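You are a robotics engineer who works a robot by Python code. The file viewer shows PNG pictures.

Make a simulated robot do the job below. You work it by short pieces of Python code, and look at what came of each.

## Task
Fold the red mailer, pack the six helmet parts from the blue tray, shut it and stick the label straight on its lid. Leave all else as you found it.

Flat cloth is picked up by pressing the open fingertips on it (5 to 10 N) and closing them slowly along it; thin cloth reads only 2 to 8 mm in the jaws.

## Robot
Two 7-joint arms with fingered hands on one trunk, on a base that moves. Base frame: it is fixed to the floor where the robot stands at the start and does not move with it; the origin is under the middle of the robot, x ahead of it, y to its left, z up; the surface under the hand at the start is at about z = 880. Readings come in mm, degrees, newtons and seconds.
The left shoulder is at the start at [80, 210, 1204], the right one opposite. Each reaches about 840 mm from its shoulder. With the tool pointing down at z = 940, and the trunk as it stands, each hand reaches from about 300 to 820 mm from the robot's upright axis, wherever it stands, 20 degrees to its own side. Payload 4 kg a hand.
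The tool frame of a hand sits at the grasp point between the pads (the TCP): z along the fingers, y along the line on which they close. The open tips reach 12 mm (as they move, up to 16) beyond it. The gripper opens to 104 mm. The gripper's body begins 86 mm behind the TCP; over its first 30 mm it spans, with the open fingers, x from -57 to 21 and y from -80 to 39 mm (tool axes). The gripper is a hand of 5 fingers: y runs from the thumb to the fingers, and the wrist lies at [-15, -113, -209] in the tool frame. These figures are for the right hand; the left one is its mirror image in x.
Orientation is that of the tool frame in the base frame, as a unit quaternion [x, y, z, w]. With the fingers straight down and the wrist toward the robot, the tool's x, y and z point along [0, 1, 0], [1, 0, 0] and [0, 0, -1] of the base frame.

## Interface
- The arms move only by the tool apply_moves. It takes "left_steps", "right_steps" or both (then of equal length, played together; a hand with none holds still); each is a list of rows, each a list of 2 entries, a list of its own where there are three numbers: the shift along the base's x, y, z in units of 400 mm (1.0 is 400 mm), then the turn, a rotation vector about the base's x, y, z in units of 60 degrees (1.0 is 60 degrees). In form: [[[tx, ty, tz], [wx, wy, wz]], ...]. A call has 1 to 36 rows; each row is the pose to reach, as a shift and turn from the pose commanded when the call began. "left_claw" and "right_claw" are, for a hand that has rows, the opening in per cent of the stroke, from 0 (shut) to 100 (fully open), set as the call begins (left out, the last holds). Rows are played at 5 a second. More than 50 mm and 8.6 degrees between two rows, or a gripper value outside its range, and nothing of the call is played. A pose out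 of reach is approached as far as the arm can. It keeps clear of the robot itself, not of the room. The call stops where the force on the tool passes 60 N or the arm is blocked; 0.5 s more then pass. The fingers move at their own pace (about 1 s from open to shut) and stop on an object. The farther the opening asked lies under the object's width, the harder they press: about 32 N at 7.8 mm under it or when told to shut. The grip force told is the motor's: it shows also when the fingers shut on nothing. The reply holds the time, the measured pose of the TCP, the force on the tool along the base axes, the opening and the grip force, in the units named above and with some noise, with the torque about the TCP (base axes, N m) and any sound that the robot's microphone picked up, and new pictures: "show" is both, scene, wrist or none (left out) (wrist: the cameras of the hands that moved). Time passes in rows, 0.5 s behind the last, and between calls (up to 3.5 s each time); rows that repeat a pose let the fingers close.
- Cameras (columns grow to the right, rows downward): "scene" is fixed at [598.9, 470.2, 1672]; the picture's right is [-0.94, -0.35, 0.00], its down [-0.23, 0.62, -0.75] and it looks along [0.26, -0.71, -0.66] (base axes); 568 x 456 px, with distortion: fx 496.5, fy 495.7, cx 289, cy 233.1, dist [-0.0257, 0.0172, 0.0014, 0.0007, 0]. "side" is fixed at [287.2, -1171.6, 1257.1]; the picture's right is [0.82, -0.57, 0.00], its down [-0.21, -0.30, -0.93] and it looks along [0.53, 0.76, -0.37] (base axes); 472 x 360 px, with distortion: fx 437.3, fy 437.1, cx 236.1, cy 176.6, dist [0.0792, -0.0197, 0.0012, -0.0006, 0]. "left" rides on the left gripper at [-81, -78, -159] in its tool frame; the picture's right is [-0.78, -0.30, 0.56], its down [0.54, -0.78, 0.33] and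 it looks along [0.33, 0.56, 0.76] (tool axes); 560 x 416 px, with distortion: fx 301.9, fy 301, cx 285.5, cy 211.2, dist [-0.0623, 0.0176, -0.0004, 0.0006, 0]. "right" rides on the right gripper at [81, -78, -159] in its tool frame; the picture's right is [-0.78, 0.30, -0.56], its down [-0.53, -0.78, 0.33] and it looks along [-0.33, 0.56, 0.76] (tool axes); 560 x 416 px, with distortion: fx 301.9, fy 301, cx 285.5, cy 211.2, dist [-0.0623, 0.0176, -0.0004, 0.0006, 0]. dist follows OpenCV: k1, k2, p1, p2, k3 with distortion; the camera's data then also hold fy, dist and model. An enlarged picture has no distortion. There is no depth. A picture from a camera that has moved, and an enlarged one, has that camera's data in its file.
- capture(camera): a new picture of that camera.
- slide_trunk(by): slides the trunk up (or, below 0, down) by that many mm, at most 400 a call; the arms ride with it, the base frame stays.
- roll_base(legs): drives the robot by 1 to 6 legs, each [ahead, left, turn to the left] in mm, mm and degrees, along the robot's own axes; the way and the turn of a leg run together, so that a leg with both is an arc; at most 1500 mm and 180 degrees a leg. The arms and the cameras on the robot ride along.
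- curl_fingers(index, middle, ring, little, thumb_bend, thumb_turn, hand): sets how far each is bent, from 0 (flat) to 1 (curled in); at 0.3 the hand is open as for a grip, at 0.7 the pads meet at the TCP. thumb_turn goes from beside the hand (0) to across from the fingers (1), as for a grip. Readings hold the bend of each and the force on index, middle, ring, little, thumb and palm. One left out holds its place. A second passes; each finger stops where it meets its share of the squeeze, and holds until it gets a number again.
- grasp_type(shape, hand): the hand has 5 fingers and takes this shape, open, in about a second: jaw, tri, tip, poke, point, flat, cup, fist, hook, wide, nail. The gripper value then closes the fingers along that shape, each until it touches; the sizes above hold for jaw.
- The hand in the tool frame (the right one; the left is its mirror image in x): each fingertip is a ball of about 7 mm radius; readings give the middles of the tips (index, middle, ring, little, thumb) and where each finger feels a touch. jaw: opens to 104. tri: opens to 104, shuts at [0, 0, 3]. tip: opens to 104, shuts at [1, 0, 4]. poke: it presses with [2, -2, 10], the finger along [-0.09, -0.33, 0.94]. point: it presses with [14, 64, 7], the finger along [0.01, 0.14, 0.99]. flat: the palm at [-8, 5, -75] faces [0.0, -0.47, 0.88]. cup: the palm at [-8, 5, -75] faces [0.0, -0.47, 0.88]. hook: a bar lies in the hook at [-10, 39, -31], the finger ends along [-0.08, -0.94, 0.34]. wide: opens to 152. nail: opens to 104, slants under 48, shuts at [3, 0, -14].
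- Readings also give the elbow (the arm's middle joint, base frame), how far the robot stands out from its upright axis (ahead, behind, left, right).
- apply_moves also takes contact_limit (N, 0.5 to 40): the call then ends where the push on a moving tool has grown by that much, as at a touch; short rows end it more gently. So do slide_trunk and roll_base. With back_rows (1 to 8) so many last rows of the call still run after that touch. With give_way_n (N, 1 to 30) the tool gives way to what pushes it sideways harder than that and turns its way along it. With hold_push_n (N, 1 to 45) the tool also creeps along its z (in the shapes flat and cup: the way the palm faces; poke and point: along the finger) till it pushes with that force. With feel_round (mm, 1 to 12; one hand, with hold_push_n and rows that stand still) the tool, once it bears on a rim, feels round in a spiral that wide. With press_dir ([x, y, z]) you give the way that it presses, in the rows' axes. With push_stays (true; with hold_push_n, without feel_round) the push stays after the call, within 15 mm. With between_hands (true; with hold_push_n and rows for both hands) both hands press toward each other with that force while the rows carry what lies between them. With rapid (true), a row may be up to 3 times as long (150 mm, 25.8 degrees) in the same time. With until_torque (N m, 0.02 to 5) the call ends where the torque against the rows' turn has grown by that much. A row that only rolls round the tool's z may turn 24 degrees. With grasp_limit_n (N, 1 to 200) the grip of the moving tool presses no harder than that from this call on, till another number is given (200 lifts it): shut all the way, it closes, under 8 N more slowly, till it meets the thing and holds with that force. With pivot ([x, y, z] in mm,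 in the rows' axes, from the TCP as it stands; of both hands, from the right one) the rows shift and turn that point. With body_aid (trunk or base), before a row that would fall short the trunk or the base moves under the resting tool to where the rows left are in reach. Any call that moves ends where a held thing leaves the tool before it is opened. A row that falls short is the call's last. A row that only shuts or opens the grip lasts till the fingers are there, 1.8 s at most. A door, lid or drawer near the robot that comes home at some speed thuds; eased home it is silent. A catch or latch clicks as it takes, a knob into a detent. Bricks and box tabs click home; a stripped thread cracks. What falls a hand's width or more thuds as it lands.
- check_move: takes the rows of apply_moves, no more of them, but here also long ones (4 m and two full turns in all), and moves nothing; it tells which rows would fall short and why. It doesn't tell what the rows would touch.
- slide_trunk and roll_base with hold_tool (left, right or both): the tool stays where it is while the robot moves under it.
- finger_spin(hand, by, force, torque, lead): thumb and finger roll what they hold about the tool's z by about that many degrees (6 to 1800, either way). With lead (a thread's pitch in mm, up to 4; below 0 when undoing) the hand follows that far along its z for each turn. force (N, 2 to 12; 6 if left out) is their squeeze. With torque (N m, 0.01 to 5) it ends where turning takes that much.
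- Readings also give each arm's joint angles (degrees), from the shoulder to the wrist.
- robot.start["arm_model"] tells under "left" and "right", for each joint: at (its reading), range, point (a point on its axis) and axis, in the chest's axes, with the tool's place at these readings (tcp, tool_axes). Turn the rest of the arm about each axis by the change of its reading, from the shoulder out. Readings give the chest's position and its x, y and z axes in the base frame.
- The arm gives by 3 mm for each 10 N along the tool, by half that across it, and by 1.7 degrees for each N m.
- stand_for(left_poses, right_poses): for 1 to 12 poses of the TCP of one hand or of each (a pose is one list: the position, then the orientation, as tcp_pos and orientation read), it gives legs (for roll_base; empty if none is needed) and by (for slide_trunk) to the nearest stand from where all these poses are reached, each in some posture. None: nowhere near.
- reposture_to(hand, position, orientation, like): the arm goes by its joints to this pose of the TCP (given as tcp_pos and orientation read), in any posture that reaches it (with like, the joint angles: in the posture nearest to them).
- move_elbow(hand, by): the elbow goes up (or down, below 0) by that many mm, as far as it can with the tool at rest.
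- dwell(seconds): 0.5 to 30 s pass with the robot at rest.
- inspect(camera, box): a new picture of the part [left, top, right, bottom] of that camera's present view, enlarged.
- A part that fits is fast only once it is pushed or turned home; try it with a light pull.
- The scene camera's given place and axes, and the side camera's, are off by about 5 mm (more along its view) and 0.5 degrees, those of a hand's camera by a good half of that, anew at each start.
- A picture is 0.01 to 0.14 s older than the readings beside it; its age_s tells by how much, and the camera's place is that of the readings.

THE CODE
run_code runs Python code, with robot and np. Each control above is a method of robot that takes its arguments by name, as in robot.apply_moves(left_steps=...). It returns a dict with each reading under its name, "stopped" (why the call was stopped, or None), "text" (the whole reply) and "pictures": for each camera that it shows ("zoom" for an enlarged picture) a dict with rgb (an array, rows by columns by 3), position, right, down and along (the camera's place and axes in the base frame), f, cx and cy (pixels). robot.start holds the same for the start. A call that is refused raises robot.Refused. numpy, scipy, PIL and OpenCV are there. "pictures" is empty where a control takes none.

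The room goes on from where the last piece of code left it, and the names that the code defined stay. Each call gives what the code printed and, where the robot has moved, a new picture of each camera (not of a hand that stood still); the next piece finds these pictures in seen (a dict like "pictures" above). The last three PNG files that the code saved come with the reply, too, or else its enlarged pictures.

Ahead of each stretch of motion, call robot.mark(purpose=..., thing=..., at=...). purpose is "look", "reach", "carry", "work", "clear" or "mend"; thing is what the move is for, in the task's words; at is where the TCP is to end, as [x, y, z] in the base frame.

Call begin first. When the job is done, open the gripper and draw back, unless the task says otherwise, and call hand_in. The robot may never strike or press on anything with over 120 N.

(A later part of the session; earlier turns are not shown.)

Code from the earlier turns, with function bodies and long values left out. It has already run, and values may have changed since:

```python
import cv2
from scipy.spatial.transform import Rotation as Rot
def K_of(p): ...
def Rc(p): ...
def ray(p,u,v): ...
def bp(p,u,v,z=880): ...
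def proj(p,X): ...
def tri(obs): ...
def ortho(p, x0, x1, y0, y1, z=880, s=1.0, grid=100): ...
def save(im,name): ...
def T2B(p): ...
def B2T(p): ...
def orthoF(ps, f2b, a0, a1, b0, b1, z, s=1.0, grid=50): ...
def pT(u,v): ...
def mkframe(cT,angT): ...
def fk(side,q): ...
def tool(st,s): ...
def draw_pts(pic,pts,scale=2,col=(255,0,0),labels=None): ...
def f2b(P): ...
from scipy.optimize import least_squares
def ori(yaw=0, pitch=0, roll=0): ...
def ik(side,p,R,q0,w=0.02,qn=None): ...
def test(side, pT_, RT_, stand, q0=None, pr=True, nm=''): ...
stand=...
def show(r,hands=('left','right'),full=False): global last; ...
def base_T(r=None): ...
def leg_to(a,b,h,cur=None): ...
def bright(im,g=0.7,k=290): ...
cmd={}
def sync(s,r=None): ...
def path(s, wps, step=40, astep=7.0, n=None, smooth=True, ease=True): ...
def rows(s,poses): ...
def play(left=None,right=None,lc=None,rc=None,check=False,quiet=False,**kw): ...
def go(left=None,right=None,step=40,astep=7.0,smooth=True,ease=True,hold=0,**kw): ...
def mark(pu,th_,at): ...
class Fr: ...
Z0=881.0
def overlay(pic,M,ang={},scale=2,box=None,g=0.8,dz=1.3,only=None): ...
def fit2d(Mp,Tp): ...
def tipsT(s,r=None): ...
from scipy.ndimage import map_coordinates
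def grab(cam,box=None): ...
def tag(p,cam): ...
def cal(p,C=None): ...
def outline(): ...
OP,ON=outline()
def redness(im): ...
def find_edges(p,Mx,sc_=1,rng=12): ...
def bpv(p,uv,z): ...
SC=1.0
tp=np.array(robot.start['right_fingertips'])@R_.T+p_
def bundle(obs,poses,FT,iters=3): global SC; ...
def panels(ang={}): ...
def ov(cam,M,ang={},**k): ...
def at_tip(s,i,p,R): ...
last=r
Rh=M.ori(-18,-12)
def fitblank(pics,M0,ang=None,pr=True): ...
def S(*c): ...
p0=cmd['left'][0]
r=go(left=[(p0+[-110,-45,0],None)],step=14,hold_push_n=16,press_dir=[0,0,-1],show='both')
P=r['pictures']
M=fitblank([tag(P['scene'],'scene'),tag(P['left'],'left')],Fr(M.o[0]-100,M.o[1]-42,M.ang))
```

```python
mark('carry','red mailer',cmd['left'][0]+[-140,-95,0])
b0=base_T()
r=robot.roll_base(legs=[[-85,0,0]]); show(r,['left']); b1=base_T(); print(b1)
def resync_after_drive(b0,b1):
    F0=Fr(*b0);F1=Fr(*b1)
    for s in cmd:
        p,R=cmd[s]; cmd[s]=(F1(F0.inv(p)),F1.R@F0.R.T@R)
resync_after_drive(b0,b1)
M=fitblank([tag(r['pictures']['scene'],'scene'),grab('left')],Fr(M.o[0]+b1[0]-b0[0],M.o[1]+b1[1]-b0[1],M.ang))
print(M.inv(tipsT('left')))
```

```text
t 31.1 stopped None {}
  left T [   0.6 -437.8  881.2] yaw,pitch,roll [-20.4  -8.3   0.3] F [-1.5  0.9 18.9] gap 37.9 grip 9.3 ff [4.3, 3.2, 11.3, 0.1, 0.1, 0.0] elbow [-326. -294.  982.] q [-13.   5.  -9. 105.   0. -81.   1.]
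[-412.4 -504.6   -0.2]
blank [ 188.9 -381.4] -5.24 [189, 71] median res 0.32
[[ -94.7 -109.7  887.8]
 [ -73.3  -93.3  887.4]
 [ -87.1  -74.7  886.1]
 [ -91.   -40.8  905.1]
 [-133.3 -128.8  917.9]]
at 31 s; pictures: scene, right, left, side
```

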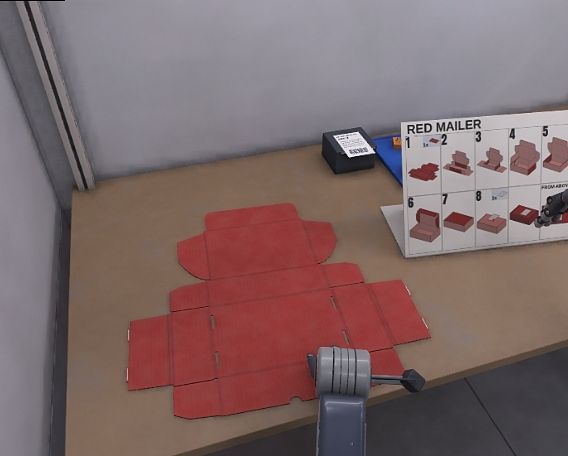

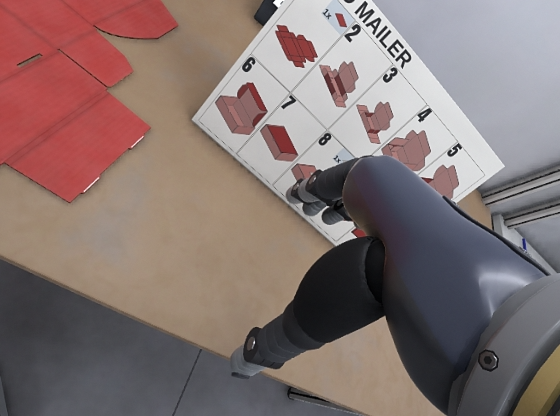

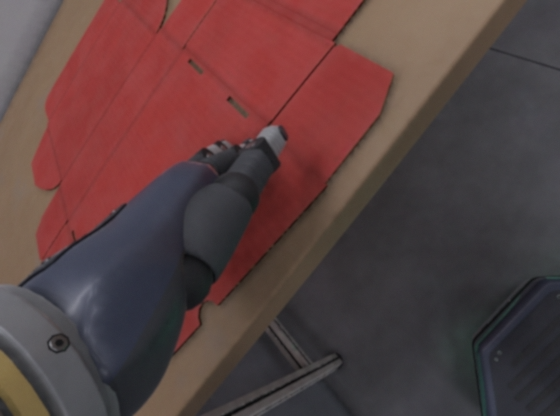

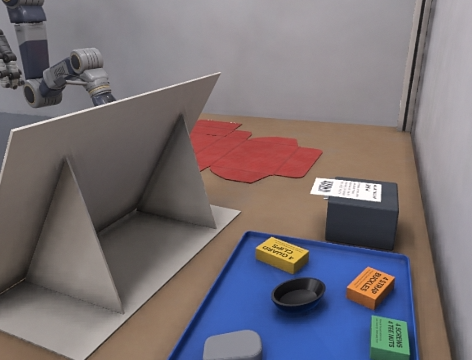

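```python
pl=M.inv(cmd['left'][0]); Rl=M.R.T@cmd['left'][1]
M1=Fr(132,-455,-1)
mark('carry','red mailer',M1(pl))
r=go(left=[(M1(pl),M1.R@Rl)],step=14,hold_push_n=16,press_dir=[0,0,-1],show='both')
P=r['pictures']; M=fitblank([tag(P['scene'],'scene'),tag(P['left'],'left'),grab('right')],M1)
print(M.inv(tipsT('left')))
q=cal(grab('right')); print('table edge',[B2T(bp(q,u,v,879.8)) for u,v in [(0,257),(150,326),(330,406)]])
zr=grab('right',[470,180,560,270])
```

```text
off left [-1.7  1.4  3.1] ang 3.7
t 33.6 stopped None {}
  left T [ -44.7 -523.7  878.2] yaw,pitch,roll [-15.2  -4.9   0.6] F [ 3.7  4.5 15.2] gap 37.1 grip 7.9 ff [3.1, 0.1, 12.4, 0.0, 0.0, 0.0] elbow [-331. -287.  982.] q [-25.   4. -19. 105. -14. -80.  28.]
blank [ 140.5 -447.6] -1.21 [184, 69, 69] median res 0.45
[[ -97.3 -115.1  887.6]
 [ -75.5  -96.3  890.5]
 [ -90.9  -77.6  887.3]
 [ -94.4  -45.2  907. ]
 [-135.7 -134.   918.3]]
table edge [array([  -0.2, -642.4,  879.8]), array([  -0.6, -812.5,  879.8]), array([   -5.6, -1113.3,   879.8])]
at 34 s; pictures: scene, left, side, 074_zoom.png
```

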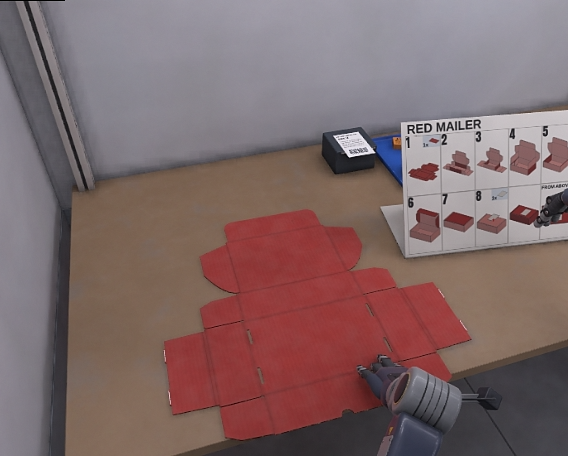

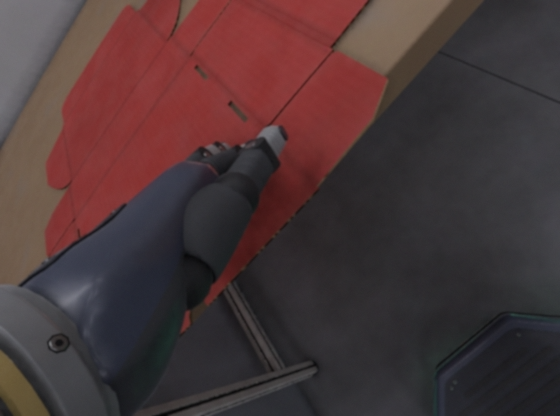

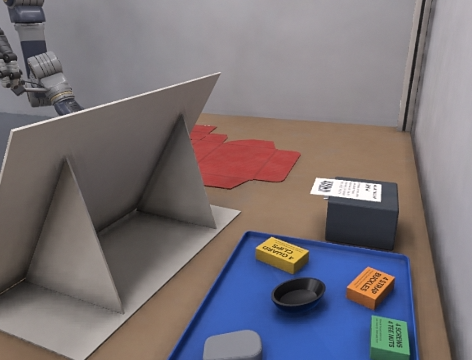

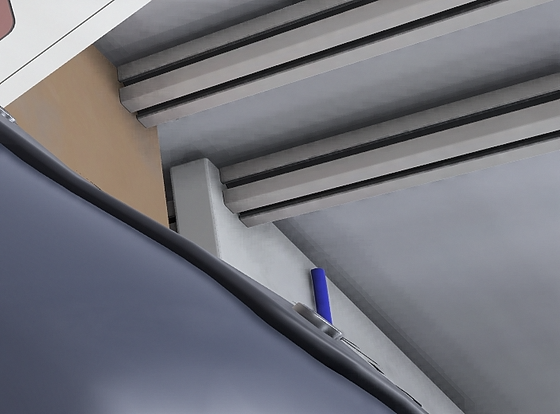

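```python
from matplotlib.path import Path as MPath
MCP=np.array([[8,31,-74],[-11,31,-73],[-29,29,-75],[-47,22,-82.]]); FL=[81,92,85,72]
def hand_spheres(s,tips):
    # tips in this hand's tool frame; returns centres, radii, names
    mir=np.array([1,1,1.]) if s=='right' else np.array([-1,1,1.]); t=np.array(tips,float)*mir; o=[]
    def cap(a,b,r0,r1,n,nm):
        for u in np.linspace(0,1,n): o.append((np.array(a)*(1-u)+np.array(b)*u,r0*(1-u)+r1*u,nm))
    for i,nm in enumerate(('idx','mid','ring','lit')):
        d=t[i]-MCP[i];l=np.linalg.norm(d);L_=FL[i];l1=0.5*L_
        h=np.sqrt(max(l1**2-(l/2)**2,0)); nrm=np.array([0,d[2],-d[1]])/np.hypot(d[1],d[2]); pip=MCP[i]+d/2+nrm*h*0.9
        cap(MCP[i],pip,10,9,5,nm); cap(pip,pip*0.35+t[i]*0.65+nrm*h*0.15,9,8.5,4,nm); o.append((t[i],7.5,nm+'T'))
    b=np.array([2,-30,-92.]); m=b*0.52+t[4]*0.48
    cap(b,m,16,12,5,'th'); cap(m,b*0.15+t[4]*0.85,10,9,4,'th'); o.append((t[4],8,'thT'))
    for x in (8,-8,-25,-43): cap((x,20,-81),(x*0.7-5,-40,-116),14,19,6,'palm')
    cap((-15,-56,-133),(-15,-90,-178),34,34,3,'flange'); cap((-35,-113,-209),(5,-113,-209),36,36,3,'wrist')
    cap((20,-80,-165),(81,-80,-166),7,7,5,'stalk'); o.append((np.array([84,-84,-168.]),20,'cam'))
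    return np.array([x[0] for x in o])*mir,np.array([x[1] for x in o]),[x[2] for x in o]
def world_sph(s,pose,tips):
    c,r_,n=hand_spheres(s,tips); return c@pose[1].T+pose[0],r_,n
def poly_dist(C,P):
    o=P[0];e1=P[1]-o;e1/=np.linalg.norm(e1);n=np.cross(P[1]-o,P[-1]-o);n/=np.linalg.norm(n);e2=np.cross(n,e1)
    q=np.c_[(C-o)@e1,(C-o)@e2];pp=np.c_[(P-o)@e1,(P-o)@e2];h=(C-o)@n
    ins=MPath(pp).contains_points(q); d=np.full(len(C),1e9)
    for i in range(len(pp)):
        a,b=pp[i],pp[(i+1)%len(pp)];u=np.clip((q-a)@(b-a)/((b-a)@(b-a)),0,1);d=np.minimum(d,np.linalg.norm(q-a-u[:,None]*(b-a),axis=1))
    d[ins]=0; return np.hypot(d,h)
def clear(s,pose,tips,M,ang,lim=12,skip=()):
    C,r_,n=world_sph(s,pose,tips); Cm=M.inv(C)-[0,0,Z0]; out=[]
    for k,P in panels(ang).items():
        if k.startswith('slot') or k in skip: continue
        d=poly_dist(Cm,P)-r_-1.5; seen_=set()
        for i in np.argsort(d):
            if d[i]>lim or len(seen_)>=3: break
            if n[i] not in seen_: seen_.add(n[i]); out.append('%s-%s %.0f'%(k,n[i],d[i]))
    d=np.where(C[:,0]>0,C[:,2]-879.8,np.hypot(C[:,0],np.maximum(C[:,2]-879.8,0)))-r_; i=d.argmin()
    if d[i]<lim: out.append('table-%s %.0f'%(n[i],d[i]))
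    return out
def hh(pl,tl_,pr,tr_):
    A,ra,na=world_sph('left',pl,tl_);B,rb,nb=world_sph('right',pr,tr_)
    D=np.linalg.norm(A[:,None]-B[None],axis=2)-ra[:,None]-rb[None]; i,j=np.unravel_index(D.argmin(),D.shape); return '%s/%s %.0f'%(na[i],nb[j],D[i,j])
def mirror(t): return np.array(t,float)*[-1,1,1]
FLAT_L=np.array([[-11.7,92.7,-20.2],[10.8,101.5,-14.7],[32.1,95.1,-21.3],[54.1,73.3,-32.7],[-46.0,53.4,-45.4]]);FLAT_R=mirror(FLAT_L)
HOLD_L=np.array([[-10.6,88.9,-15.7],[11.3,105.9,-18.6],[31.2,88.7,-15.1],[55.6,75.4,-34.8],[-40.4,55.9,-45.5]])
def tp(tips,i,p,R): return (np.array(p,float)-R@np.array(tips[i],float),R)
def stand(): b=base_T(); return (b[0],b[1],b[2],last['chest position'][2])
def arcf(phi,rho=60,d=10.5):
    f=np.radians(phi); return -84.3-rho*np.cos(f)-d*np.sin(f), Z0+rho*np.sin(f)-d*np.cos(f)
hold=tp(HOLD_L,1,M(55,40,889.5),M.ori(-25,-14))
test('left',*hold,stand(),q0=last['left_joint angles'],nm='hold')
Rf=M.ori(25,8)
for phi in (0,30,60,90,110,130,150,170):
    a,z=arcf(phi) if phi else (-153,866); pr=tp(FLAT_R,1,M(a,-60,z),Rf)
    print(phi,clear('left',hold,HOLD_L,M,{'f':phi},skip=('base',)),clear('right',pr,FLAT_R,M,{'f':phi}),hh(hold,HOLD_L,pr,FLAT_R))
    if phi in(0,90,170): test('right',*pr,stand(),q0=last['right_joint angles'])
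```

```text
Traceback (most recent call last):
  File "code32", line 2, in <module>
    from matplotlib.path import Path as MPath
ModuleNotFoundError: No module named 'matplotlib'
at 34 s; pictures: none, as the robot has not moved
```

```python
MCP=np.array([[8,31,-74],[-11,31,-73],[-29,29,-75],[-47,22,-82.]]); FL=[81,92,85,72]
def hand_spheres(s,tips):
    mir=np.array([1,1,1.]) if s=='right' else np.array([-1,1,1.]); t=np.array(tips,float)*mir; o=[]
    def cap(a,b,r0,r1,n,nm):
        for u in np.linspace(0,1,n): o.append((np.array(a)*(1-u)+np.array(b)*u,r0*(1-u)+r1*u,nm))
    for i,nm in enumerate(('idx','mid','ring','lit')):
        d=t[i]-MCP[i];l=np.linalg.norm(d);L_=FL[i];l1=0.5*L_
        h=np.sqrt(max(l1**2-(l/2)**2,0)); nrm=np.array([0,d[2],-d[1]])/np.hypot(d[1],d[2]); pip=MCP[i]+d/2+nrm*h*0.9
        cap(MCP[i],pip,10,9,5,nm); cap(pip,pip*0.35+t[i]*0.65+nrm*h*0.15,9,8.5,4,nm); o.append((t[i],7.5,nm+'T'))
    b=np.array([2,-30,-92.]); m=b*0.52+t[4]*0.48
    cap(b,m,16,12,5,'th'); cap(m,b*0.15+t[4]*0.85,10,9,4,'th'); o.append((t[4],8,'thT'))
    for x in (8,-8,-25,-43): cap((x,20,-81),(x*0.7-5,-40,-116),14,19,6,'palm')
    cap((-15,-56,-133),(-15,-90,-178),34,34,3,'flange'); cap((-35,-113,-209),(5,-113,-209),36,36,3,'wrist')
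    cap((20,-80,-165),(81,-80,-166),7,7,5,'stalk'); o.append((np.array([84,-84,-168.]),20,'cam'))
    return np.array([x[0] for x in o])*mir,np.array([x[1] for x in o]),[x[2] for x in o]
def world_sph(s,pose,tips):
    c,r_,n=hand_spheres(s,tips); return c@pose[1].T+pose[0],r_,n
def poly_dist(C,P):
    o=P[0];e1=P[1]-o;e1=e1/np.linalg.norm(e1);n=np.cross(P[1]-o,P[-1]-o);n/=np.linalg.norm(n);e2=np.cross(n,e1)
    q=np.c_[(C-o)@e1,(C-o)@e2];pp=np.c_[(P-o)@e1,(P-o)@e2];h=(C-o)@n
    ins=np.zeros(len(C),bool); d=np.full(len(C),1e9)
    for i in range(len(pp)):
        a,b=pp[i],pp[(i+1)%len(pp)];u=np.clip((q-a)@(b-a)/((b-a)@(b-a)),0,1);d=np.minimum(d,np.linalg.norm(q-a-u[:,None]*(b-a),axis=1))
        if abs(b[1]-a[1])>1e-9: ins^=((a[1]>q[:,1])!=(b[1]>q[:,1]))&(q[:,0]<a[0]+(q[:,1]-a[1])*(b[0]-a[0])/(b[1]-a[1]))
    d[ins]=0; return np.hypot(d,h)
def clear(s,pose,tips,M,ang,lim=12,skip=()):
    C,r_,n=world_sph(s,pose,tips); Cm=M.inv(C)-[0,0,Z0]; out=[]
    for k,P in panels(ang).items():
        if k.startswith('slot') or k in skip: continue
        d=poly_dist(Cm,P)-r_-1.5; seen_=set()
        for i in np.argsort(d):
            if d[i]>lim or len(seen_)>=3: break
            if n[i] not in seen_: seen_.add(n[i]); out.append('%s-%s %.0f'%(k,n[i],d[i]))
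    d=np.where(C[:,0]>0,C[:,2]-879.8,np.hypot(C[:,0],np.maximum(C[:,2]-879.8,0)))-r_; i=d.argmin()
    if d[i]<lim: out.append('table-%s %.0f'%(n[i],d[i]))
    return out
def hh(pl,tl_,pr,tr_):
    A,ra,na=world_sph('left',pl,tl_);B,rb,nb=world_sph('right',pr,tr_)
    D=np.linalg.norm(A[:,None]-B[None],axis=2)-ra[:,None]-rb[None]; i,j=np.unravel_index(D.argmin(),D.shape); return '%s/%s %.0f'%(na[i],nb[j],D[i,j])
def mirror(t): return np.array(t,float)*[-1,1,1]
FLAT_L=np.array([[-11.7,92.7,-20.2],[10.8,101.5,-14.7],[32.1,95.1,-21.3],[54.1,73.3,-32.7],[-46.0,53.4,-45.4]]);FLAT_R=mirror(FLAT_L)
HOLD_L=np.array([[-10.6,88.9,-15.7],[11.3,105.9,-18.6],[31.2,88.7,-15.1],[55.6,75.4,-34.8],[-40.4,55.9,-45.5]])
def tp(tips,i,p,R): return (np.array(p,float)-R@np.array(tips[i],float),R)
def stand(): b=base_T(); return (b[0],b[1],b[2],last['chest position'][2])
def arcf(phi,rho=60,d=10.5):
    f=np.radians(phi); return -84.3-rho*np.cos(f)-d*np.sin(f), Z0+rho*np.sin(f)-d*np.cos(f)
hold=tp(HOLD_L,1,M(55,40,889.5),M.ori(-25,-14))
test('left',*hold,stand(),q0=last['left_joint angles'],nm='hold')
Rf=M.ori(25,8)
for phi in (0,30,60,90,110,130,150,170):
    a,z=arcf(phi) if phi else (-153,866); pr=tp(FLAT_R,1,M(a,-60,z),Rf)
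    print(phi,clear('left',hold,HOLD_L,M,{'f':phi},skip=('base',)),clear('right',pr,FLAT_R,M,{'f':phi}),hh(hold,HOLD_L,pr,FLAT_R))
    if phi in(0,90,170): test('right',*pr,stand(),q0=last['right_joint angles'])
```

```text
hold left err 0 0 [ -1.  26.  -7.  85.  10. -89. -17.] elbow [-223. -293. 1003.] wrist [  48. -332. 1127.]
0 ['table-midT 2'] ['f-ring -7', 'f-litT -6', 'f-mid -4', 'efR-litT 8', 'efR-lit 10', 'table-ringT 4'] thT/midT 160
 right err 0 0 [ 10. -35. -31. 114. -10. -39. -10.] elbow [-519. -690. 1045.] wrist [-231. -605. 1029.]
30 ['table-midT 2'] ['f-ring -6', 'f-litT -6', 'f-ringT -5', 'efR-litT 7', 'efR-lit 9'] th/midT 140
60 ['table-midT 2'] ['f-ringT -3', 'f-midT 1', 'f-ring 2', 'efR-litT 11'] th/midT 121
90 ['table-midT 2'] ['f-ringT -1', 'f-midT 1', 'f-ring 10'] th/midT 99
 right err 0 0 [ 14. -17. -39. 120.  -8. -61.  -4.] elbow [-439. -702. 1000.] wrist [-173. -606. 1104.]
110 ['table-midT 2'] ['f-ringT 1', 'f-midT 1'] thT/midT 84
130 ['f-th 8', 'table-midT 2'] ['f-midT 1', 'f-ringT 3'] thT/midT 71
150 ['f-thT 7', 'f-th 10', 'table-midT 2'] ['f-midT 1', 'f-ringT 5'] thT/idxT 59
170 ['table-midT 2'] ['base-midT 12', 'f-midT 1', 'f-ringT 7', 'f-idxT 9'] thT/idxT 56
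 right err 0 0 [ 22.  -4. -44. 105.  -1. -57.  -3.] elbow [-376. -713.  985.] wrist [-106. -608. 1064.]
at 34 s; pictures: none, as the robot has not moved
```

```python
mark('reach','red mailer front wall',tp(FLAT_R,1,M(-153,-60,866),M.ori(18,8))[0])
r=robot.grasp_type(shape='flat',hand='right'); last=r; print(r['right_fingertips']); FLAT_R=np.array(r['right_fingertips'])
sync('right')
Rf=M.ori(18,8)
pL,RL=cmd['left']
hold_up=tp(HOLD_L,1,M(55,40,908),M.ori(-25,-11))
pre=tp(FLAT_R,1,M(-195,-130,935),Rf)
Lp=[(pL+[0,0,12],RL),(pL+[0,0,30],RL)]
cmd_save=cmd['left']; cmd['left']=Lp[-1]
Lp+=path('left',[((Lp[-1][0]+hold_up[0])/2+[0,0,18],None),hold_up],step=36); cmd['left']=cmd_save
Rp=path('right',[pre],n=max(len(Lp),11))
print(len(Lp),len(Rp))
r=play(left=Lp,right=Rp)
print(M.inv(tipsT('left')),M.inv(tipsT('right')),r['left_fingertips'])
```

```text
[[11.7, 92.3, -18.9], [-10.4, 103.6, -17.5], [-32.6, 94.5, -20.9], [-52.9, 72.3, -31.7], [46.6, 51.9, -45.6]]
10 11
  off left [-16.2 -13.3   0.7] ang 2.7
  off right [ 32.2 -41.3  37.3] ang 3.2
t 39.3 stopped None {}
  left T [  78.7 -384.7  910.6] yaw,pitch,roll [-24.7 -13.2  -0.5] F [-0.3 -0.   0.4] gap 35.4 grip 0.0 ff [0.0, 0.0, 0.0, 0.0, 0.1, 0.1] elbow [-235. -299. 1001.] q [ -4.  23.  -5.  91.   9. -91. -14.]
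  right T [-123.8 -633.8  940.6] yaw,pitch,roll [13.8  6.8  0.2] F [ 1.4 -0.  -0.5] gap 0.0 grip 0.1 ff [0.0, 0.1, 0.1, 0.0, 0.0, 0.0] elbow [-259. -979. 1162.] q [  72.   63. -147.  139.  -15.  -72.   84.]
[[ 12.8  11.1 905.3]
 [ 39.6  28.4 905.9]
 [ 21.8  49.6 902.8]
 [ 33.7  80.3 926.8]
 [-19.7  -1.1 942.4]] [[-176.4 -157.8  971.4]
 [-157.9 -175.4  971.6]
 [-160.4 -200.   976.2]
 [-181.2 -226.2  980.5]
 [-222.8 -140.6  994.2]] [[-16.0, 88.6, -15.3], [10.6, 105.6, -20.1], [22.9, 82.2, -11.5], [55.6, 75.4, -34.8], [-40.4, 55.9, -45.5]]
at 39 s; pictures: scene, right, left, side
```

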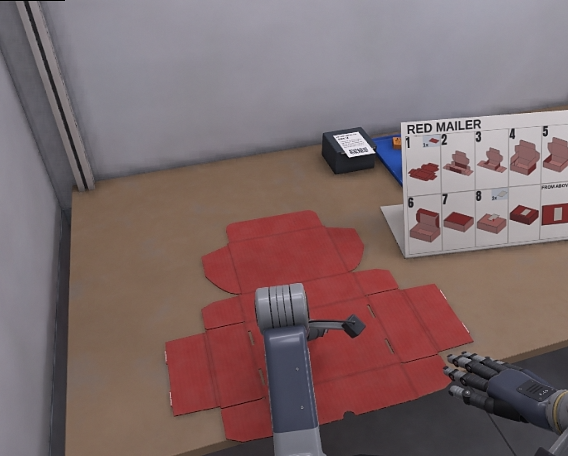

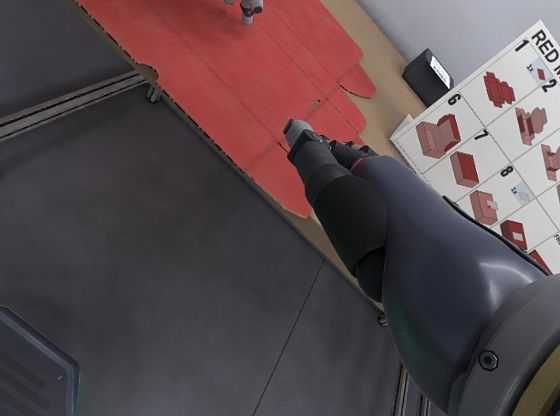

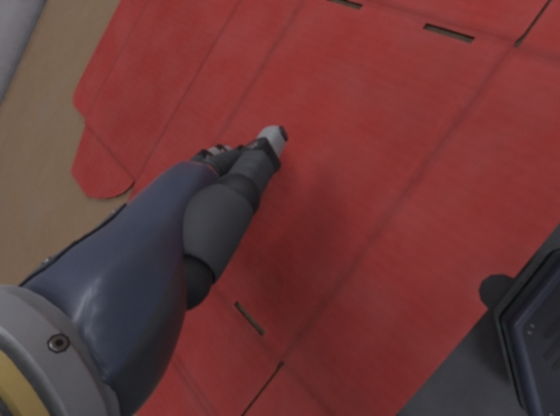

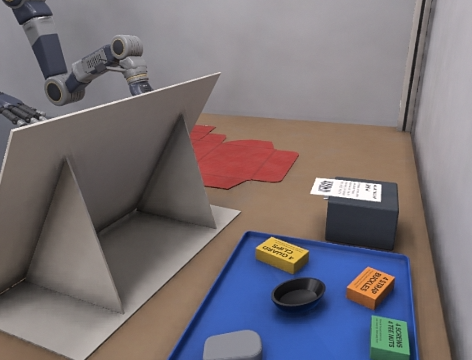

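```python
print(last['text'])
sync('left');sync('right')
for yaw,pit in ((18,8),(18,-15),(30,-15)):
    Rf=M.ori(yaw,pit)
    w=[tp(FLAT_R,1,M(-185,-90,915),Rf),tp(FLAT_R,1,M(-175,-70,858),Rf),tp(FLAT_R,1,M(-153,-65,858),Rf)]+[tp(FLAT_R,1,M(arcf(f)[0],-65,arcf(f)[1]),Rf) for f in (30,60,90,130)]
    print(yaw,pit); go(right=w,check=True)
    test('right',*w[2],stand(),q0=[10,-20,-30,114,-10,-60,-10])
```

```text
time: 39.3
left_tcp_pos: [758.2, -9.1, 910.6]
left_orientation: [0.987, 0.111, -0.017, -0.114]
left_ft_force: [-0.2, 0.2, 0.4]
left_wrist_torque: [-0.04, 0.02, 0.03]
left_finger_gap: 35.4
left_grasp_force: 0.0
left_shape: fingers
left_bend: [0.06, 0.0, 0.14, 0.0, 0.33, 0.05]
left_finger forces: [0.0, 0.0, 0.0, 0.0, 0.1, 0.1]
left_fingertips: [[-16.0, 88.6, -15.3], [10.6, 105.6, -20.1], [22.9, 82.2, -11.5], [55.6, 75.4, -34.8], [-40.4, 55.9, -45.5]]
left_joint angles: [-3.9, 23.0, -4.9, 91.0, 8.6, -90.8, -13.8]
left_elbow: [634.7, 291.7, 1000.8]
right_tcp_pos: [437.3, -0.6, 940.6]
right_orientation: [0.9, 0.433, 0.027, 0.053]
right_ft_force: [0.8, -1.1, -0.5]
right_wrist_torque: [-0.03, 0.0, 0.01]
right_finger_gap: 0.0
right_grasp_force: 0.1
right_shape: flat
right_bend: [0.02, 0.0, 0.0, 0.05, 0.7, 0.0]
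right_finger forces: [0.0, 0.1, 0.1, 0.0, 0.0, 0.0]
right_fingertips: [[11.1, 92.9, -19.9], [-10.7, 106.1, -18.6], [-33.8, 98.0, -24.2], [-53.7, 71.8, -31.7], [39.8, 55.5, -47.2]]
right_joint angles: [72.0, 63.4, -147.2, 139.1, -14.7, -71.9, 83.8]
right_elbow: [80.8, -104.2, 1162.1]
right hand out of reach, approached as far as the arm can: row 9 (row 9: joint 3 at its end (1 is at the shoulder); short by 7.0 mm and 0.0 degrees)
left joints allow a turn about the tool's z of: [130.0, -150.0]
right joints allow a turn about the tool's z of: [50.0, -50.0]
trunk travel left (down, up): [-659.0, 181.0]
robot x, y, heading: [363.5, 307.0, -52.6]
stands out: [608.0, 270.0, 278.0, 535.0]
chest position: [362.6, 309.1, 1283.8]
chest axes: [[0.6079, -0.794, -0.0019], [0.794, 0.6079, 0.0006], [0.0007, -0.0018, 1.0]]
18 8
every row is in reach
right fingertips at the last pose, as now bent (base frame): [[668.0, -68.0, 935.0], [665.0, -93.0, 936.0], [646.0, -106.0, 940.0], [612.0, -108.0, 944.0], [652.0, -21.0, 957.0]]
 right err 0 0 [ 16. -38. -36. 110. -24. -34.   3.] elbow [-529. -672. 1057.] wrist [-244. -584. 1018.]
18 -15
every row is in reach
right fingertips at the last pose, as now bent (base frame): [[669.0, -68.0, 940.0], [666.0, -93.0, 935.0], [648.0, -108.0, 942.0], [617.0, -111.0, 957.0], [662.0, -28.0, 975.0]]
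 right err 0 0 [  6.  -8. -44. 114. -13. -87.  18.] elbow [-394. -722.  989.] wrist [-166. -560. 1099.]
30 -15
every row is in reach
right fingertips at the last pose, as now bent (base frame): [[664.0, -68.0, 940.0], [666.0, -93.0, 935.0], [652.0, -111.0, 942.0], [622.0, -121.0, 957.0], [649.0, -30.0, 975.0]]
 right err 0 0 [  8. -10. -37. 115.  -5. -85.  -1.] elbow [-402. -717.  991.] wrist [-152. -591. 1099.]
at 39 s; pictures: scene, side
```

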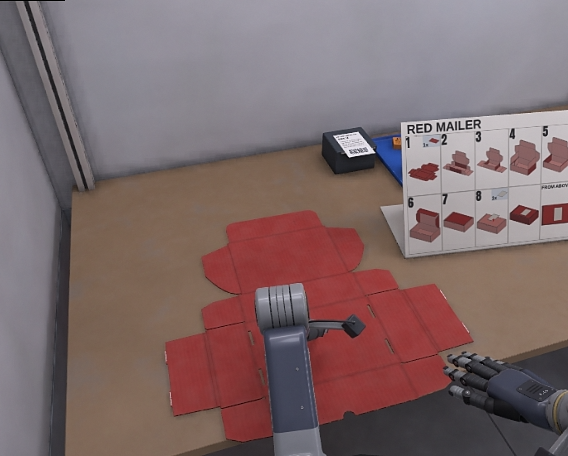

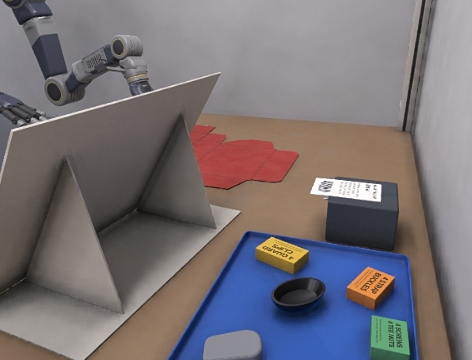

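```python
_play=play
class Short(Exception): pass
def play(left=None,right=None,check=False,force=False,**kw):
    if not force or check:
        n=max(len(x) for x in (left,right) if x); a={s+'_steps':rows(s,list(x)+[x[-1]]*(n-len(x))) for s,x in (('left',left),('right',right)) if x}
        c=robot.check_move(**a); txt='\n'.join(l for l in c['text'].split('\n') if 'fingertips' not in l)
        if check: print(n,'rows:',txt); return c
        if not txt.startswith('every row is in reach'): print(txt); raise Short()
    kw.setdefault('show','both')
    r=_play(left=left,right=right,**kw)
    for l in r['text'].split('\n'):
        if any(w in l for w in ('out of reach','sound','heard','click','thud','crack','left the')): print('  !!',l)
    return r
def PIC(r,*c): return [tag(r['pictures'][k],k) for k in c]
M=fitblank([grab('scene'),grab('right'),grab('left')],M)
FLAT_R=np.array(last['right_fingertips']); HOLD_L=np.array(last['left_fingertips'])
Rf=M.ori(18,-4)
ae=M.inv([0,M.o[1]-70,0])[0]; print('table edge in M',ae)
hold=tp(HOLD_L,1,M(52,42,886.5),M.ori(-25,-12))
w=[tp(FLAT_R,1,M(-182,-100,915),Rf),tp(FLAT_R,1,M(-176,-72,864),Rf),tp(FLAT_R,1,M(ae-13,-65,858),Rf)]
for x in w: print(clear('right',x,FLAT_R,M,{}),hh(hold,HOLD_L,x,FLAT_R))
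```

```text
blank [ 136.7 -449.1] -1.42 [170, 58, 43] median res 0.25
table edge in M -134.86909187799273
[] cam/thT 163
['f-ringT 11'] thT/midT 181
['f-ring -4', 'f-mid -1', 'f-litT 1', 'efR-litT 7', 'efR-lit 9', 'table-midT 5'] thT/midT 157
at 39 s; pictures: none, as the robot has not moved
```

```python
w[2]=tp(FLAT_R,1,M(ae-14,-65,855),Rf); w[1]=tp(FLAT_R,1,M(-174,-72,860),Rf)
mark('reach','red mailer front wall',w[2][0])
r=go(left=[(hold[0]+[0,0,12],hold[1]),hold],right=w,step=22)
print(M.inv(tipsT('left'))[:3],M.inv(tipsT('right'))[:3])
def fw(phi,b=-65,rho=58): a,z=arcf(phi,rho); return tp(FLAT_R,1,M(a,b,z),Rf)
if last['left_ft_force'][2]>2.5:
    mark('work','red mailer front wall',fw(40)[0])
    r=go(right=[tp(FLAT_R,1,M(ae-13,-65,885),Rf),fw(25),fw(40)],step=10,hold=3)
    print(M.inv(tipsT('right'))[:3],r.get('right_touch'),r['left_ft_force'])
```

```text
t 41.8 stopped None {}
  left T [  86.8 -370.6  893.2] yaw,pitch,roll [-26.5 -10.9   0.5] F [-2.5  0.9  6. ] gap 35.4 grip 2.3 ff [0.0, 0.0, 5.8, 0.1, 0.0, 0.0] elbow [-244. -297.  999.] q [ -2.  21.  -4.  89.  10. -85. -19.]
  right T [-119.9 -529.5  845.1] yaw,pitch,roll [16.8 -4.2 -0.2] F [-0.6 -0.5  0.7] gap 0.0 grip 0.0 ff [0.0, 0.0, 0.2, 0.1, 0.1, 0.0] elbow [-227. -869. 1055.] q [  50.   37. -130.  114.   -4.  -77.   73.]
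[[ 22.9  24.6 891.3]
 [ 50.1  41.3 893.1]
 [ 33.1  61.9 889.6]] [[-168.5  -45.7  858.5]
 [-149.3  -63.4  855.9]
 [-149.4  -87.7  862.1]]
t 44.5 stopped None {}
  right T [-104.8 -530.6  896.8] yaw,pitch,roll [16.7 -4.4 -0.1] F [-2.2 -2.6 -3. ] gap 0.0 grip 0.1 ff [0.0, 3.8, 0.1, 0.0, 0.1, 0.1] elbow [-223. -865. 1053.] q [  47.   37. -118.  121.    3.  -86.   65.]
[[-152.8  -47.1  910.2]
 [-135.2  -64.9  906.4]
 [-137.5  -87.6  909.3]] [None, [-12.1, 98.5, -30.9], None, None, None] [1.9, -1.6, 7.7]
at 44 s; pictures: scene, right, left, side
```

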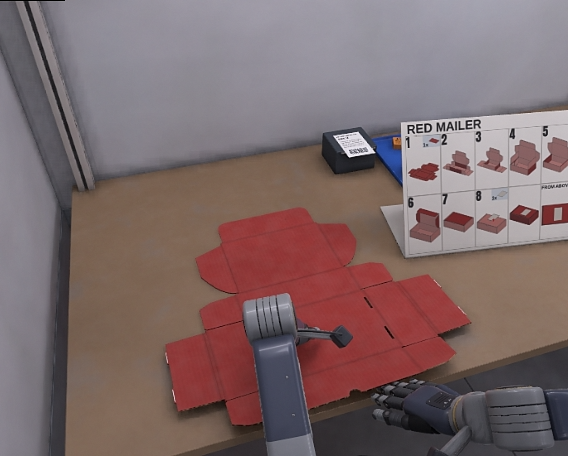

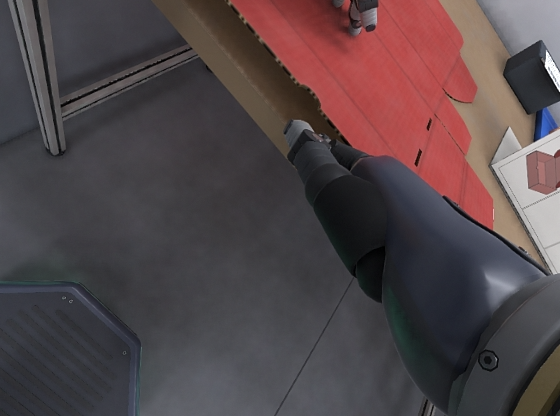

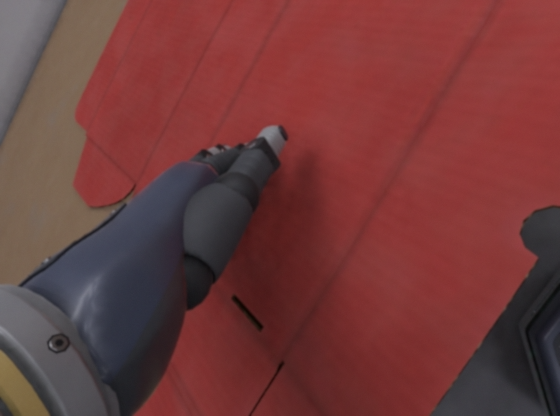

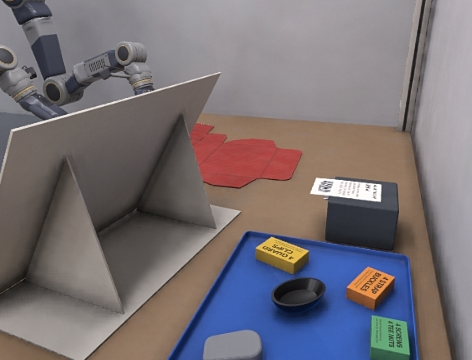

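```python
print(last['text'])
za=grab('scene',[330,240,500,420]); zb=grab('right',[220,0,520,240]); zc=grab('scene',[150,290,330,440])
```

```text
time: 44.5
left_tcp_pos: [775.3, -11.0, 894.5]
left_orientation: [0.991, 0.099, -0.007, -0.088]
left_ft_force: [1.9, -1.6, 7.7]
left_mean force: [1.98, -1.26, 8.66]
left_wrist_torque: [-0.71, -0.13, 0.15]
left_finger_gap: 35.1
left_grasp_force: 4.1
left_shape: fingers
left_bend: [0.05, 0.0, 0.11, 0.0, 0.32, 0.01]
left_finger forces: [4.6, 0.0, 4.0, 0.0, 0.1, 0.2]
left_fingertips: [[-17.0, 89.7, -17.1], [10.6, 105.6, -20.1], [23.0, 86.4, -13.1], [55.6, 75.4, -34.8], [-40.4, 55.9, -45.5]]
left_touch: [[-18.2, 89.7, -11.8], -, [21.8, 85.5, -9.8], -, -]
left_joint angles: [-1.8, 21.3, -4.1, 89.1, 10.2, -84.8, -18.8]
left_elbow: [630.9, 300.5, 999.0]
right_tcp_pos: [530.7, 47.3, 896.8]
right_orientation: [0.889, 0.456, -0.018, -0.034]
right_ft_force: [-3.4, 0.1, -3.0]
right_mean force: [-2.29, 0.88, -3.08]
right_wrist_torque: [0.19, 0.15, -0.14]
right_finger_gap: 0.0
right_grasp_force: 0.1
right_shape: flat
right_bend: [0.01, 0.0, 0.01, 0.02, 0.7, 0.0]
right_finger forces: [0.0, 3.8, 0.1, 0.0, 0.1, 0.1]
right_fingertips: [[11.4, 93.5, -20.7], [-11.0, 104.9, -17.7], [-31.8, 95.5, -19.9], [-54.3, 73.2, -33.6], [39.8, 55.5, -47.2]]
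right_touch: [-, [-12.1, 98.5, -30.9], -, -, -]
right_joint angles: [46.9, 37.1, -118.4, 120.6, 2.9, -85.5, 65.0]
right_elbow: [193.7, -63.1, 1052.9]
right joints allow a turn about the tool's z of: [40.0, -70.0]
trunk travel left (down, up): [-659.0, 181.0]
robot x, y, heading: [363.5, 307.0, -52.6]
stands out: [620.0, 270.0, 276.0, 426.0]
chest position: [362.8, 308.6, 1285.1]
chest axes: [[0.6079, -0.794, -0.0014], [0.794, 0.6079, 0.0005], [0.0005, -0.0014, 1.0]]
at 44 s; pictures: 091_zoom.png, 092_zoom.png, 093_zoom.png
```

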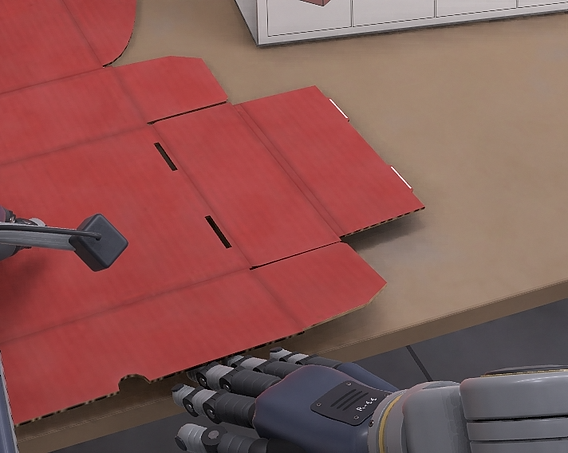

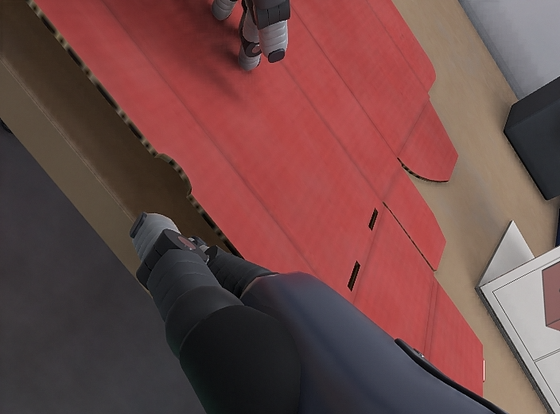

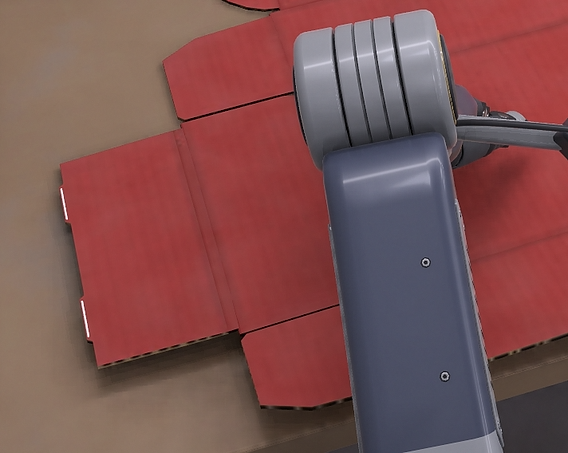

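```python
mark('work','red mailer base',cmd['left'][0])
r=play(left=[cmd['left']]*5,hold_push_n=20,press_dir=[0,0,-1],push_stays=True)
show(r,['right']); print(r['right_mean force'] if 'right_mean force' in r else '',M.inv(tipsT('left'))[:3],M.inv(tipsT('right'))[:3],r.get('right_touch'))
```

```text
off left [ 3.9 -1.6  0.1] ang 3.4
t 46.0 stopped None {}
  left T [  92.6 -371.6  888.9] yaw,pitch,roll [-26.1  -8.7   0.8] F [ 0.2  1.7 15.2] gap 34.8 grip 7.6 ff [4.0, 0.4, 11.2, 0.0, 0.0, 0.0] elbow [-251. -295.  994.] q [ -2.  20.  -4.  89.  10. -82. -19.]
t 46.0 stopped None {}
  right T [-106.6 -528.3  897.7] yaw,pitch,roll [16.6 -4.7 -0.1] F [-3.  -0.7 -4.7] gap 0.0 grip 0.1 ff [0.0, 4.1, 0.0, 0.1, 0.0, 0.0] elbow [-223. -865. 1053.] q [  47.   37. -118.  120.    3.  -85.   65.]
[-3.94, 2.22, -3.23] [[ 30.4  22.7 893.1]
 [ 56.2  39.9 893. ]
 [ 43.2  60.3 890.6]] [[-154.5  -45.   910.7]
 [-136.4  -61.2  909.8]
 [-139.3  -85.5  909.8]] [None, [-11.1, 105.2, -32.2], None, None, None]
at 46 s; pictures: scene, left, side
```

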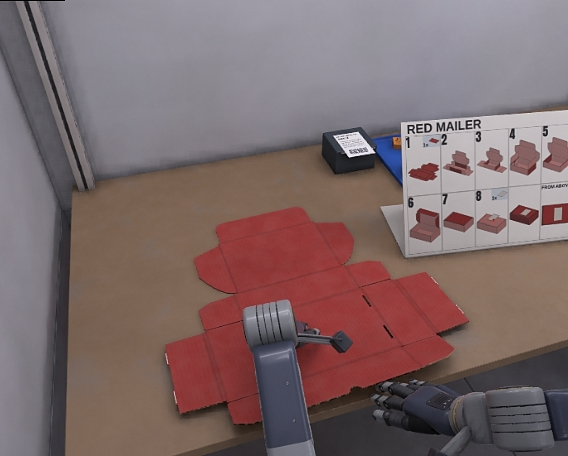

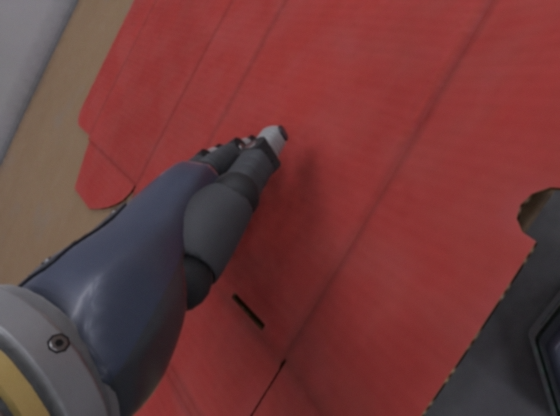

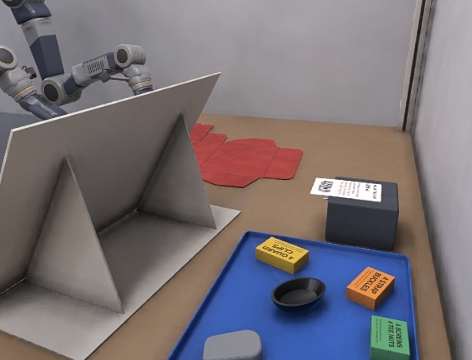

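```python
class Fr6(Fr):
    def __init__(s,a,b,ang,z=0,pit=0,rol=0):
        s.v=np.array([a,b,ang,z,pit,rol],float); s.ang=ang
        s.R=Rot.from_euler('ZYX',[ang,pit,rol],degrees=True).as_matrix(); s.o=np.array([a,b,z],float)
    def __call__(s,*p):
        p=np.array(p[0] if len(p)==1 else p,float); return p@s.R.T+s.o
def world_panels(v,ang):
    F=Fr6(*v); return {k:F(P)+[0,0,Z0] for k,P in panels(ang).items()}
FREE={'f':[2],'efL':[0,2,3,4],'efR':[0,2,3,4],'ebL':[0,2,3,4],'ebR':[0,2,3,4],'wL':[2,3,4,5,6,7],'wR':[2,3,4,5,6,7],'tuck':[0,3,6],'iL':[1,2,6,10,11],'iR':[1,2,6,10,11],'oL':[1,3],'oR':[1,3]}
FREE['f']=[1,2,3]; FREE['b']=[0,2]
_P0=panels({}); SAMP=[]
for k,es in FREE.items():
    P=_P0[k]
    for e in es:
        a,b=P[e],P[(e+1)%len(P)]; l=np.linalg.norm(b-a)
        if l<12 or (k in 'fb' and l<100): continue
        for t in np.arange(5,l-4,8)/l:
            if k=='f' and abs((a+(b-a)*t)[1])<14: continue
            SAMP.append((k,e,t))
def samp_pts(W):
    X=[];D=[];C=[]
    for k,e,t in SAMP:
        P=W[k];a,b=P[e],P[(e+1)%len(P)];X.append(a+(b-a)*t);D.append((b-a)/np.linalg.norm(b-a));C.append(P.mean(0))
    return np.array(X),np.array(D),np.array(C)
def fit_state(pics,v,ang,free,free6=(0,1,2),manual=(),rng=(14,8,4),pr=True,prior=15):
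    v=np.array(v,float);ang=dict(ang); Q=[cal(p) for p in pics]; RD=[cv2.GaussianBlur(redness(p['rgb']),(0,0),0.7) for p in pics]
    a0=np.array([ang.get(k,0) for k in free],float)
    for rg in rng:
        X,D,C=samp_pts(world_panels(v,ang)); Ms=[]
        for q,rd in zip(Q,RD):
            XB=T2B(X); c=(XB-q['position'])@Rc(q).T; ok=(c[:,2]>30)&(np.hypot(c[:,0],c[:,1])<1.25*c[:,2])
            u=proj(q,XB);t=proj(q,T2B(X+D))-u;t/=np.linalg.norm(t,axis=1)[:,None]+1e-9;n=np.c_[-t[:,1],t[:,0]]
            n*=np.sign(((u-proj(q,T2B(X+(C-X)*0.1)))*n).sum(1))[:,None]
            mmpx=c[:,2]/q['f'];h,w=rd.shape;m=[]
            for i in np.where(ok)[0]:
                R_=max(rg/mmpx[i],3.5);ts=np.linspace(-R_,R_,61);pp=u[i]+ts[:,None]*n[i]
                if pp.min()<2 or pp[:,0].max()>w-3 or pp[:,1].max()>h-3: continue
                vv=map_coordinates(rd,[pp[:,1],pp[:,0]],order=1);hi,lo=np.median(vv[:6]),np.median(vv[-6:])
                if hi<0.2 or hi-lo<0.12: continue
                k=np.where(vv<(hi+lo)/2)[0][0]
                if k<4 or (vv[k+12:]>(hi+lo)/2).any(): continue
                m.append((i,*pp[k],*n[i],mmpx[i]))
            Ms.append(np.array(m).reshape(-1,6))
        def un(x):
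            vv=v.copy();vv[list(free6)]=x[:len(free6)];aa=dict(ang);aa.update(zip(free,x[len(free6):]));return vv,aa
        def f(x):
            vv,aa=un(x);W=world_panels(vv,aa);X=T2B(samp_pts(W)[0]);r=[]
            for q,m in zip(Q,Ms):
                if len(m): r.append(((proj(q,X[m[:,0].astype(int)])-m[:,1:3])*m[:,3:5]).sum(1)*m[:,5])
            for p,k,i,uv in manual:
                q=cal(p);XB=T2B(W[k][i]);r.append(2*(proj(q,XB)[0]-uv)*np.linalg.norm(XB-q['position'])/q['f'])
            r.append((x[len(free6):]-a0)/prior); return np.concatenate(r)
        s=least_squares(f,np.r_[v[list(free6)],[ang.get(k,0) for k in free]],loss='cauchy',f_scale=1.5 if not manual else 3,max_nfev=25)
        v,ang=un(s.x)
    if pr: print('pose',v,{k:round(float(x),1) for k,x in ang.items()},[len(m) for m in Ms],'med %.2f'%np.median(np.abs(s.fun)))
    return v,ang
def ovs(pic,v,ang,scale=2,box=None,only=None,g=0.8):
    q=cal(pic); im=cv2.resize(bright(q['rgb'],g,270),None,fx=scale,fy=scale,interpolation=cv2.INTER_CUBIC)
    for k,P in world_panels(v,ang).items():
        if only and k not in only: continue
        Q=np.vstack([np.linspace(P[i],P[(i+1)%len(P)],8) for i in range(len(P))]);X=T2B(Q);c=(X-q['position'])@Rc(q).T
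        ok=(c[:,2]>20)&(np.hypot(c[:,0],c[:,1])<1.5*c[:,2]); uv=(proj(q,X)+.5)*scale-.5
        for i in range(len(uv)-1):
            if ok[i] and ok[i+1]: cv2.line(im,tuple((uv[i]*16).astype(int).tolist()),tuple((uv[i+1]*16).astype(int).tolist()),(0,255,255),1,cv2.LINE_AA,4)
    if box: im=im[int(box[1]*scale):int(box[3]*scale),int(box[0]*scale):int(box[2]*scale)]
    return im
ps=[grab('scene',[150,190,490,440]),grab('right'),grab('left'),grab('side',[180,110,330,200])]
V,A=fit_state(ps,[141,-450,3,10,7,0],{'f':10,'b':7},['f','b','lid','oL','oR'],free6=range(6))
save(ovs(ps[0],V,A),'o1.png');save(ovs(ps[1],V,A),'o2.png')
```

```text
pose [ 150.9 -453.6    2.9    8.4    4.    -0.2] {'f': 19.2, 'b': 3.8, 'lid': 0.1, 'oL': 0.7, 'oR': 0.1} [211, 74, 58, 104] med 0.36
at 46 s; pictures: o1.png, o2.png
```

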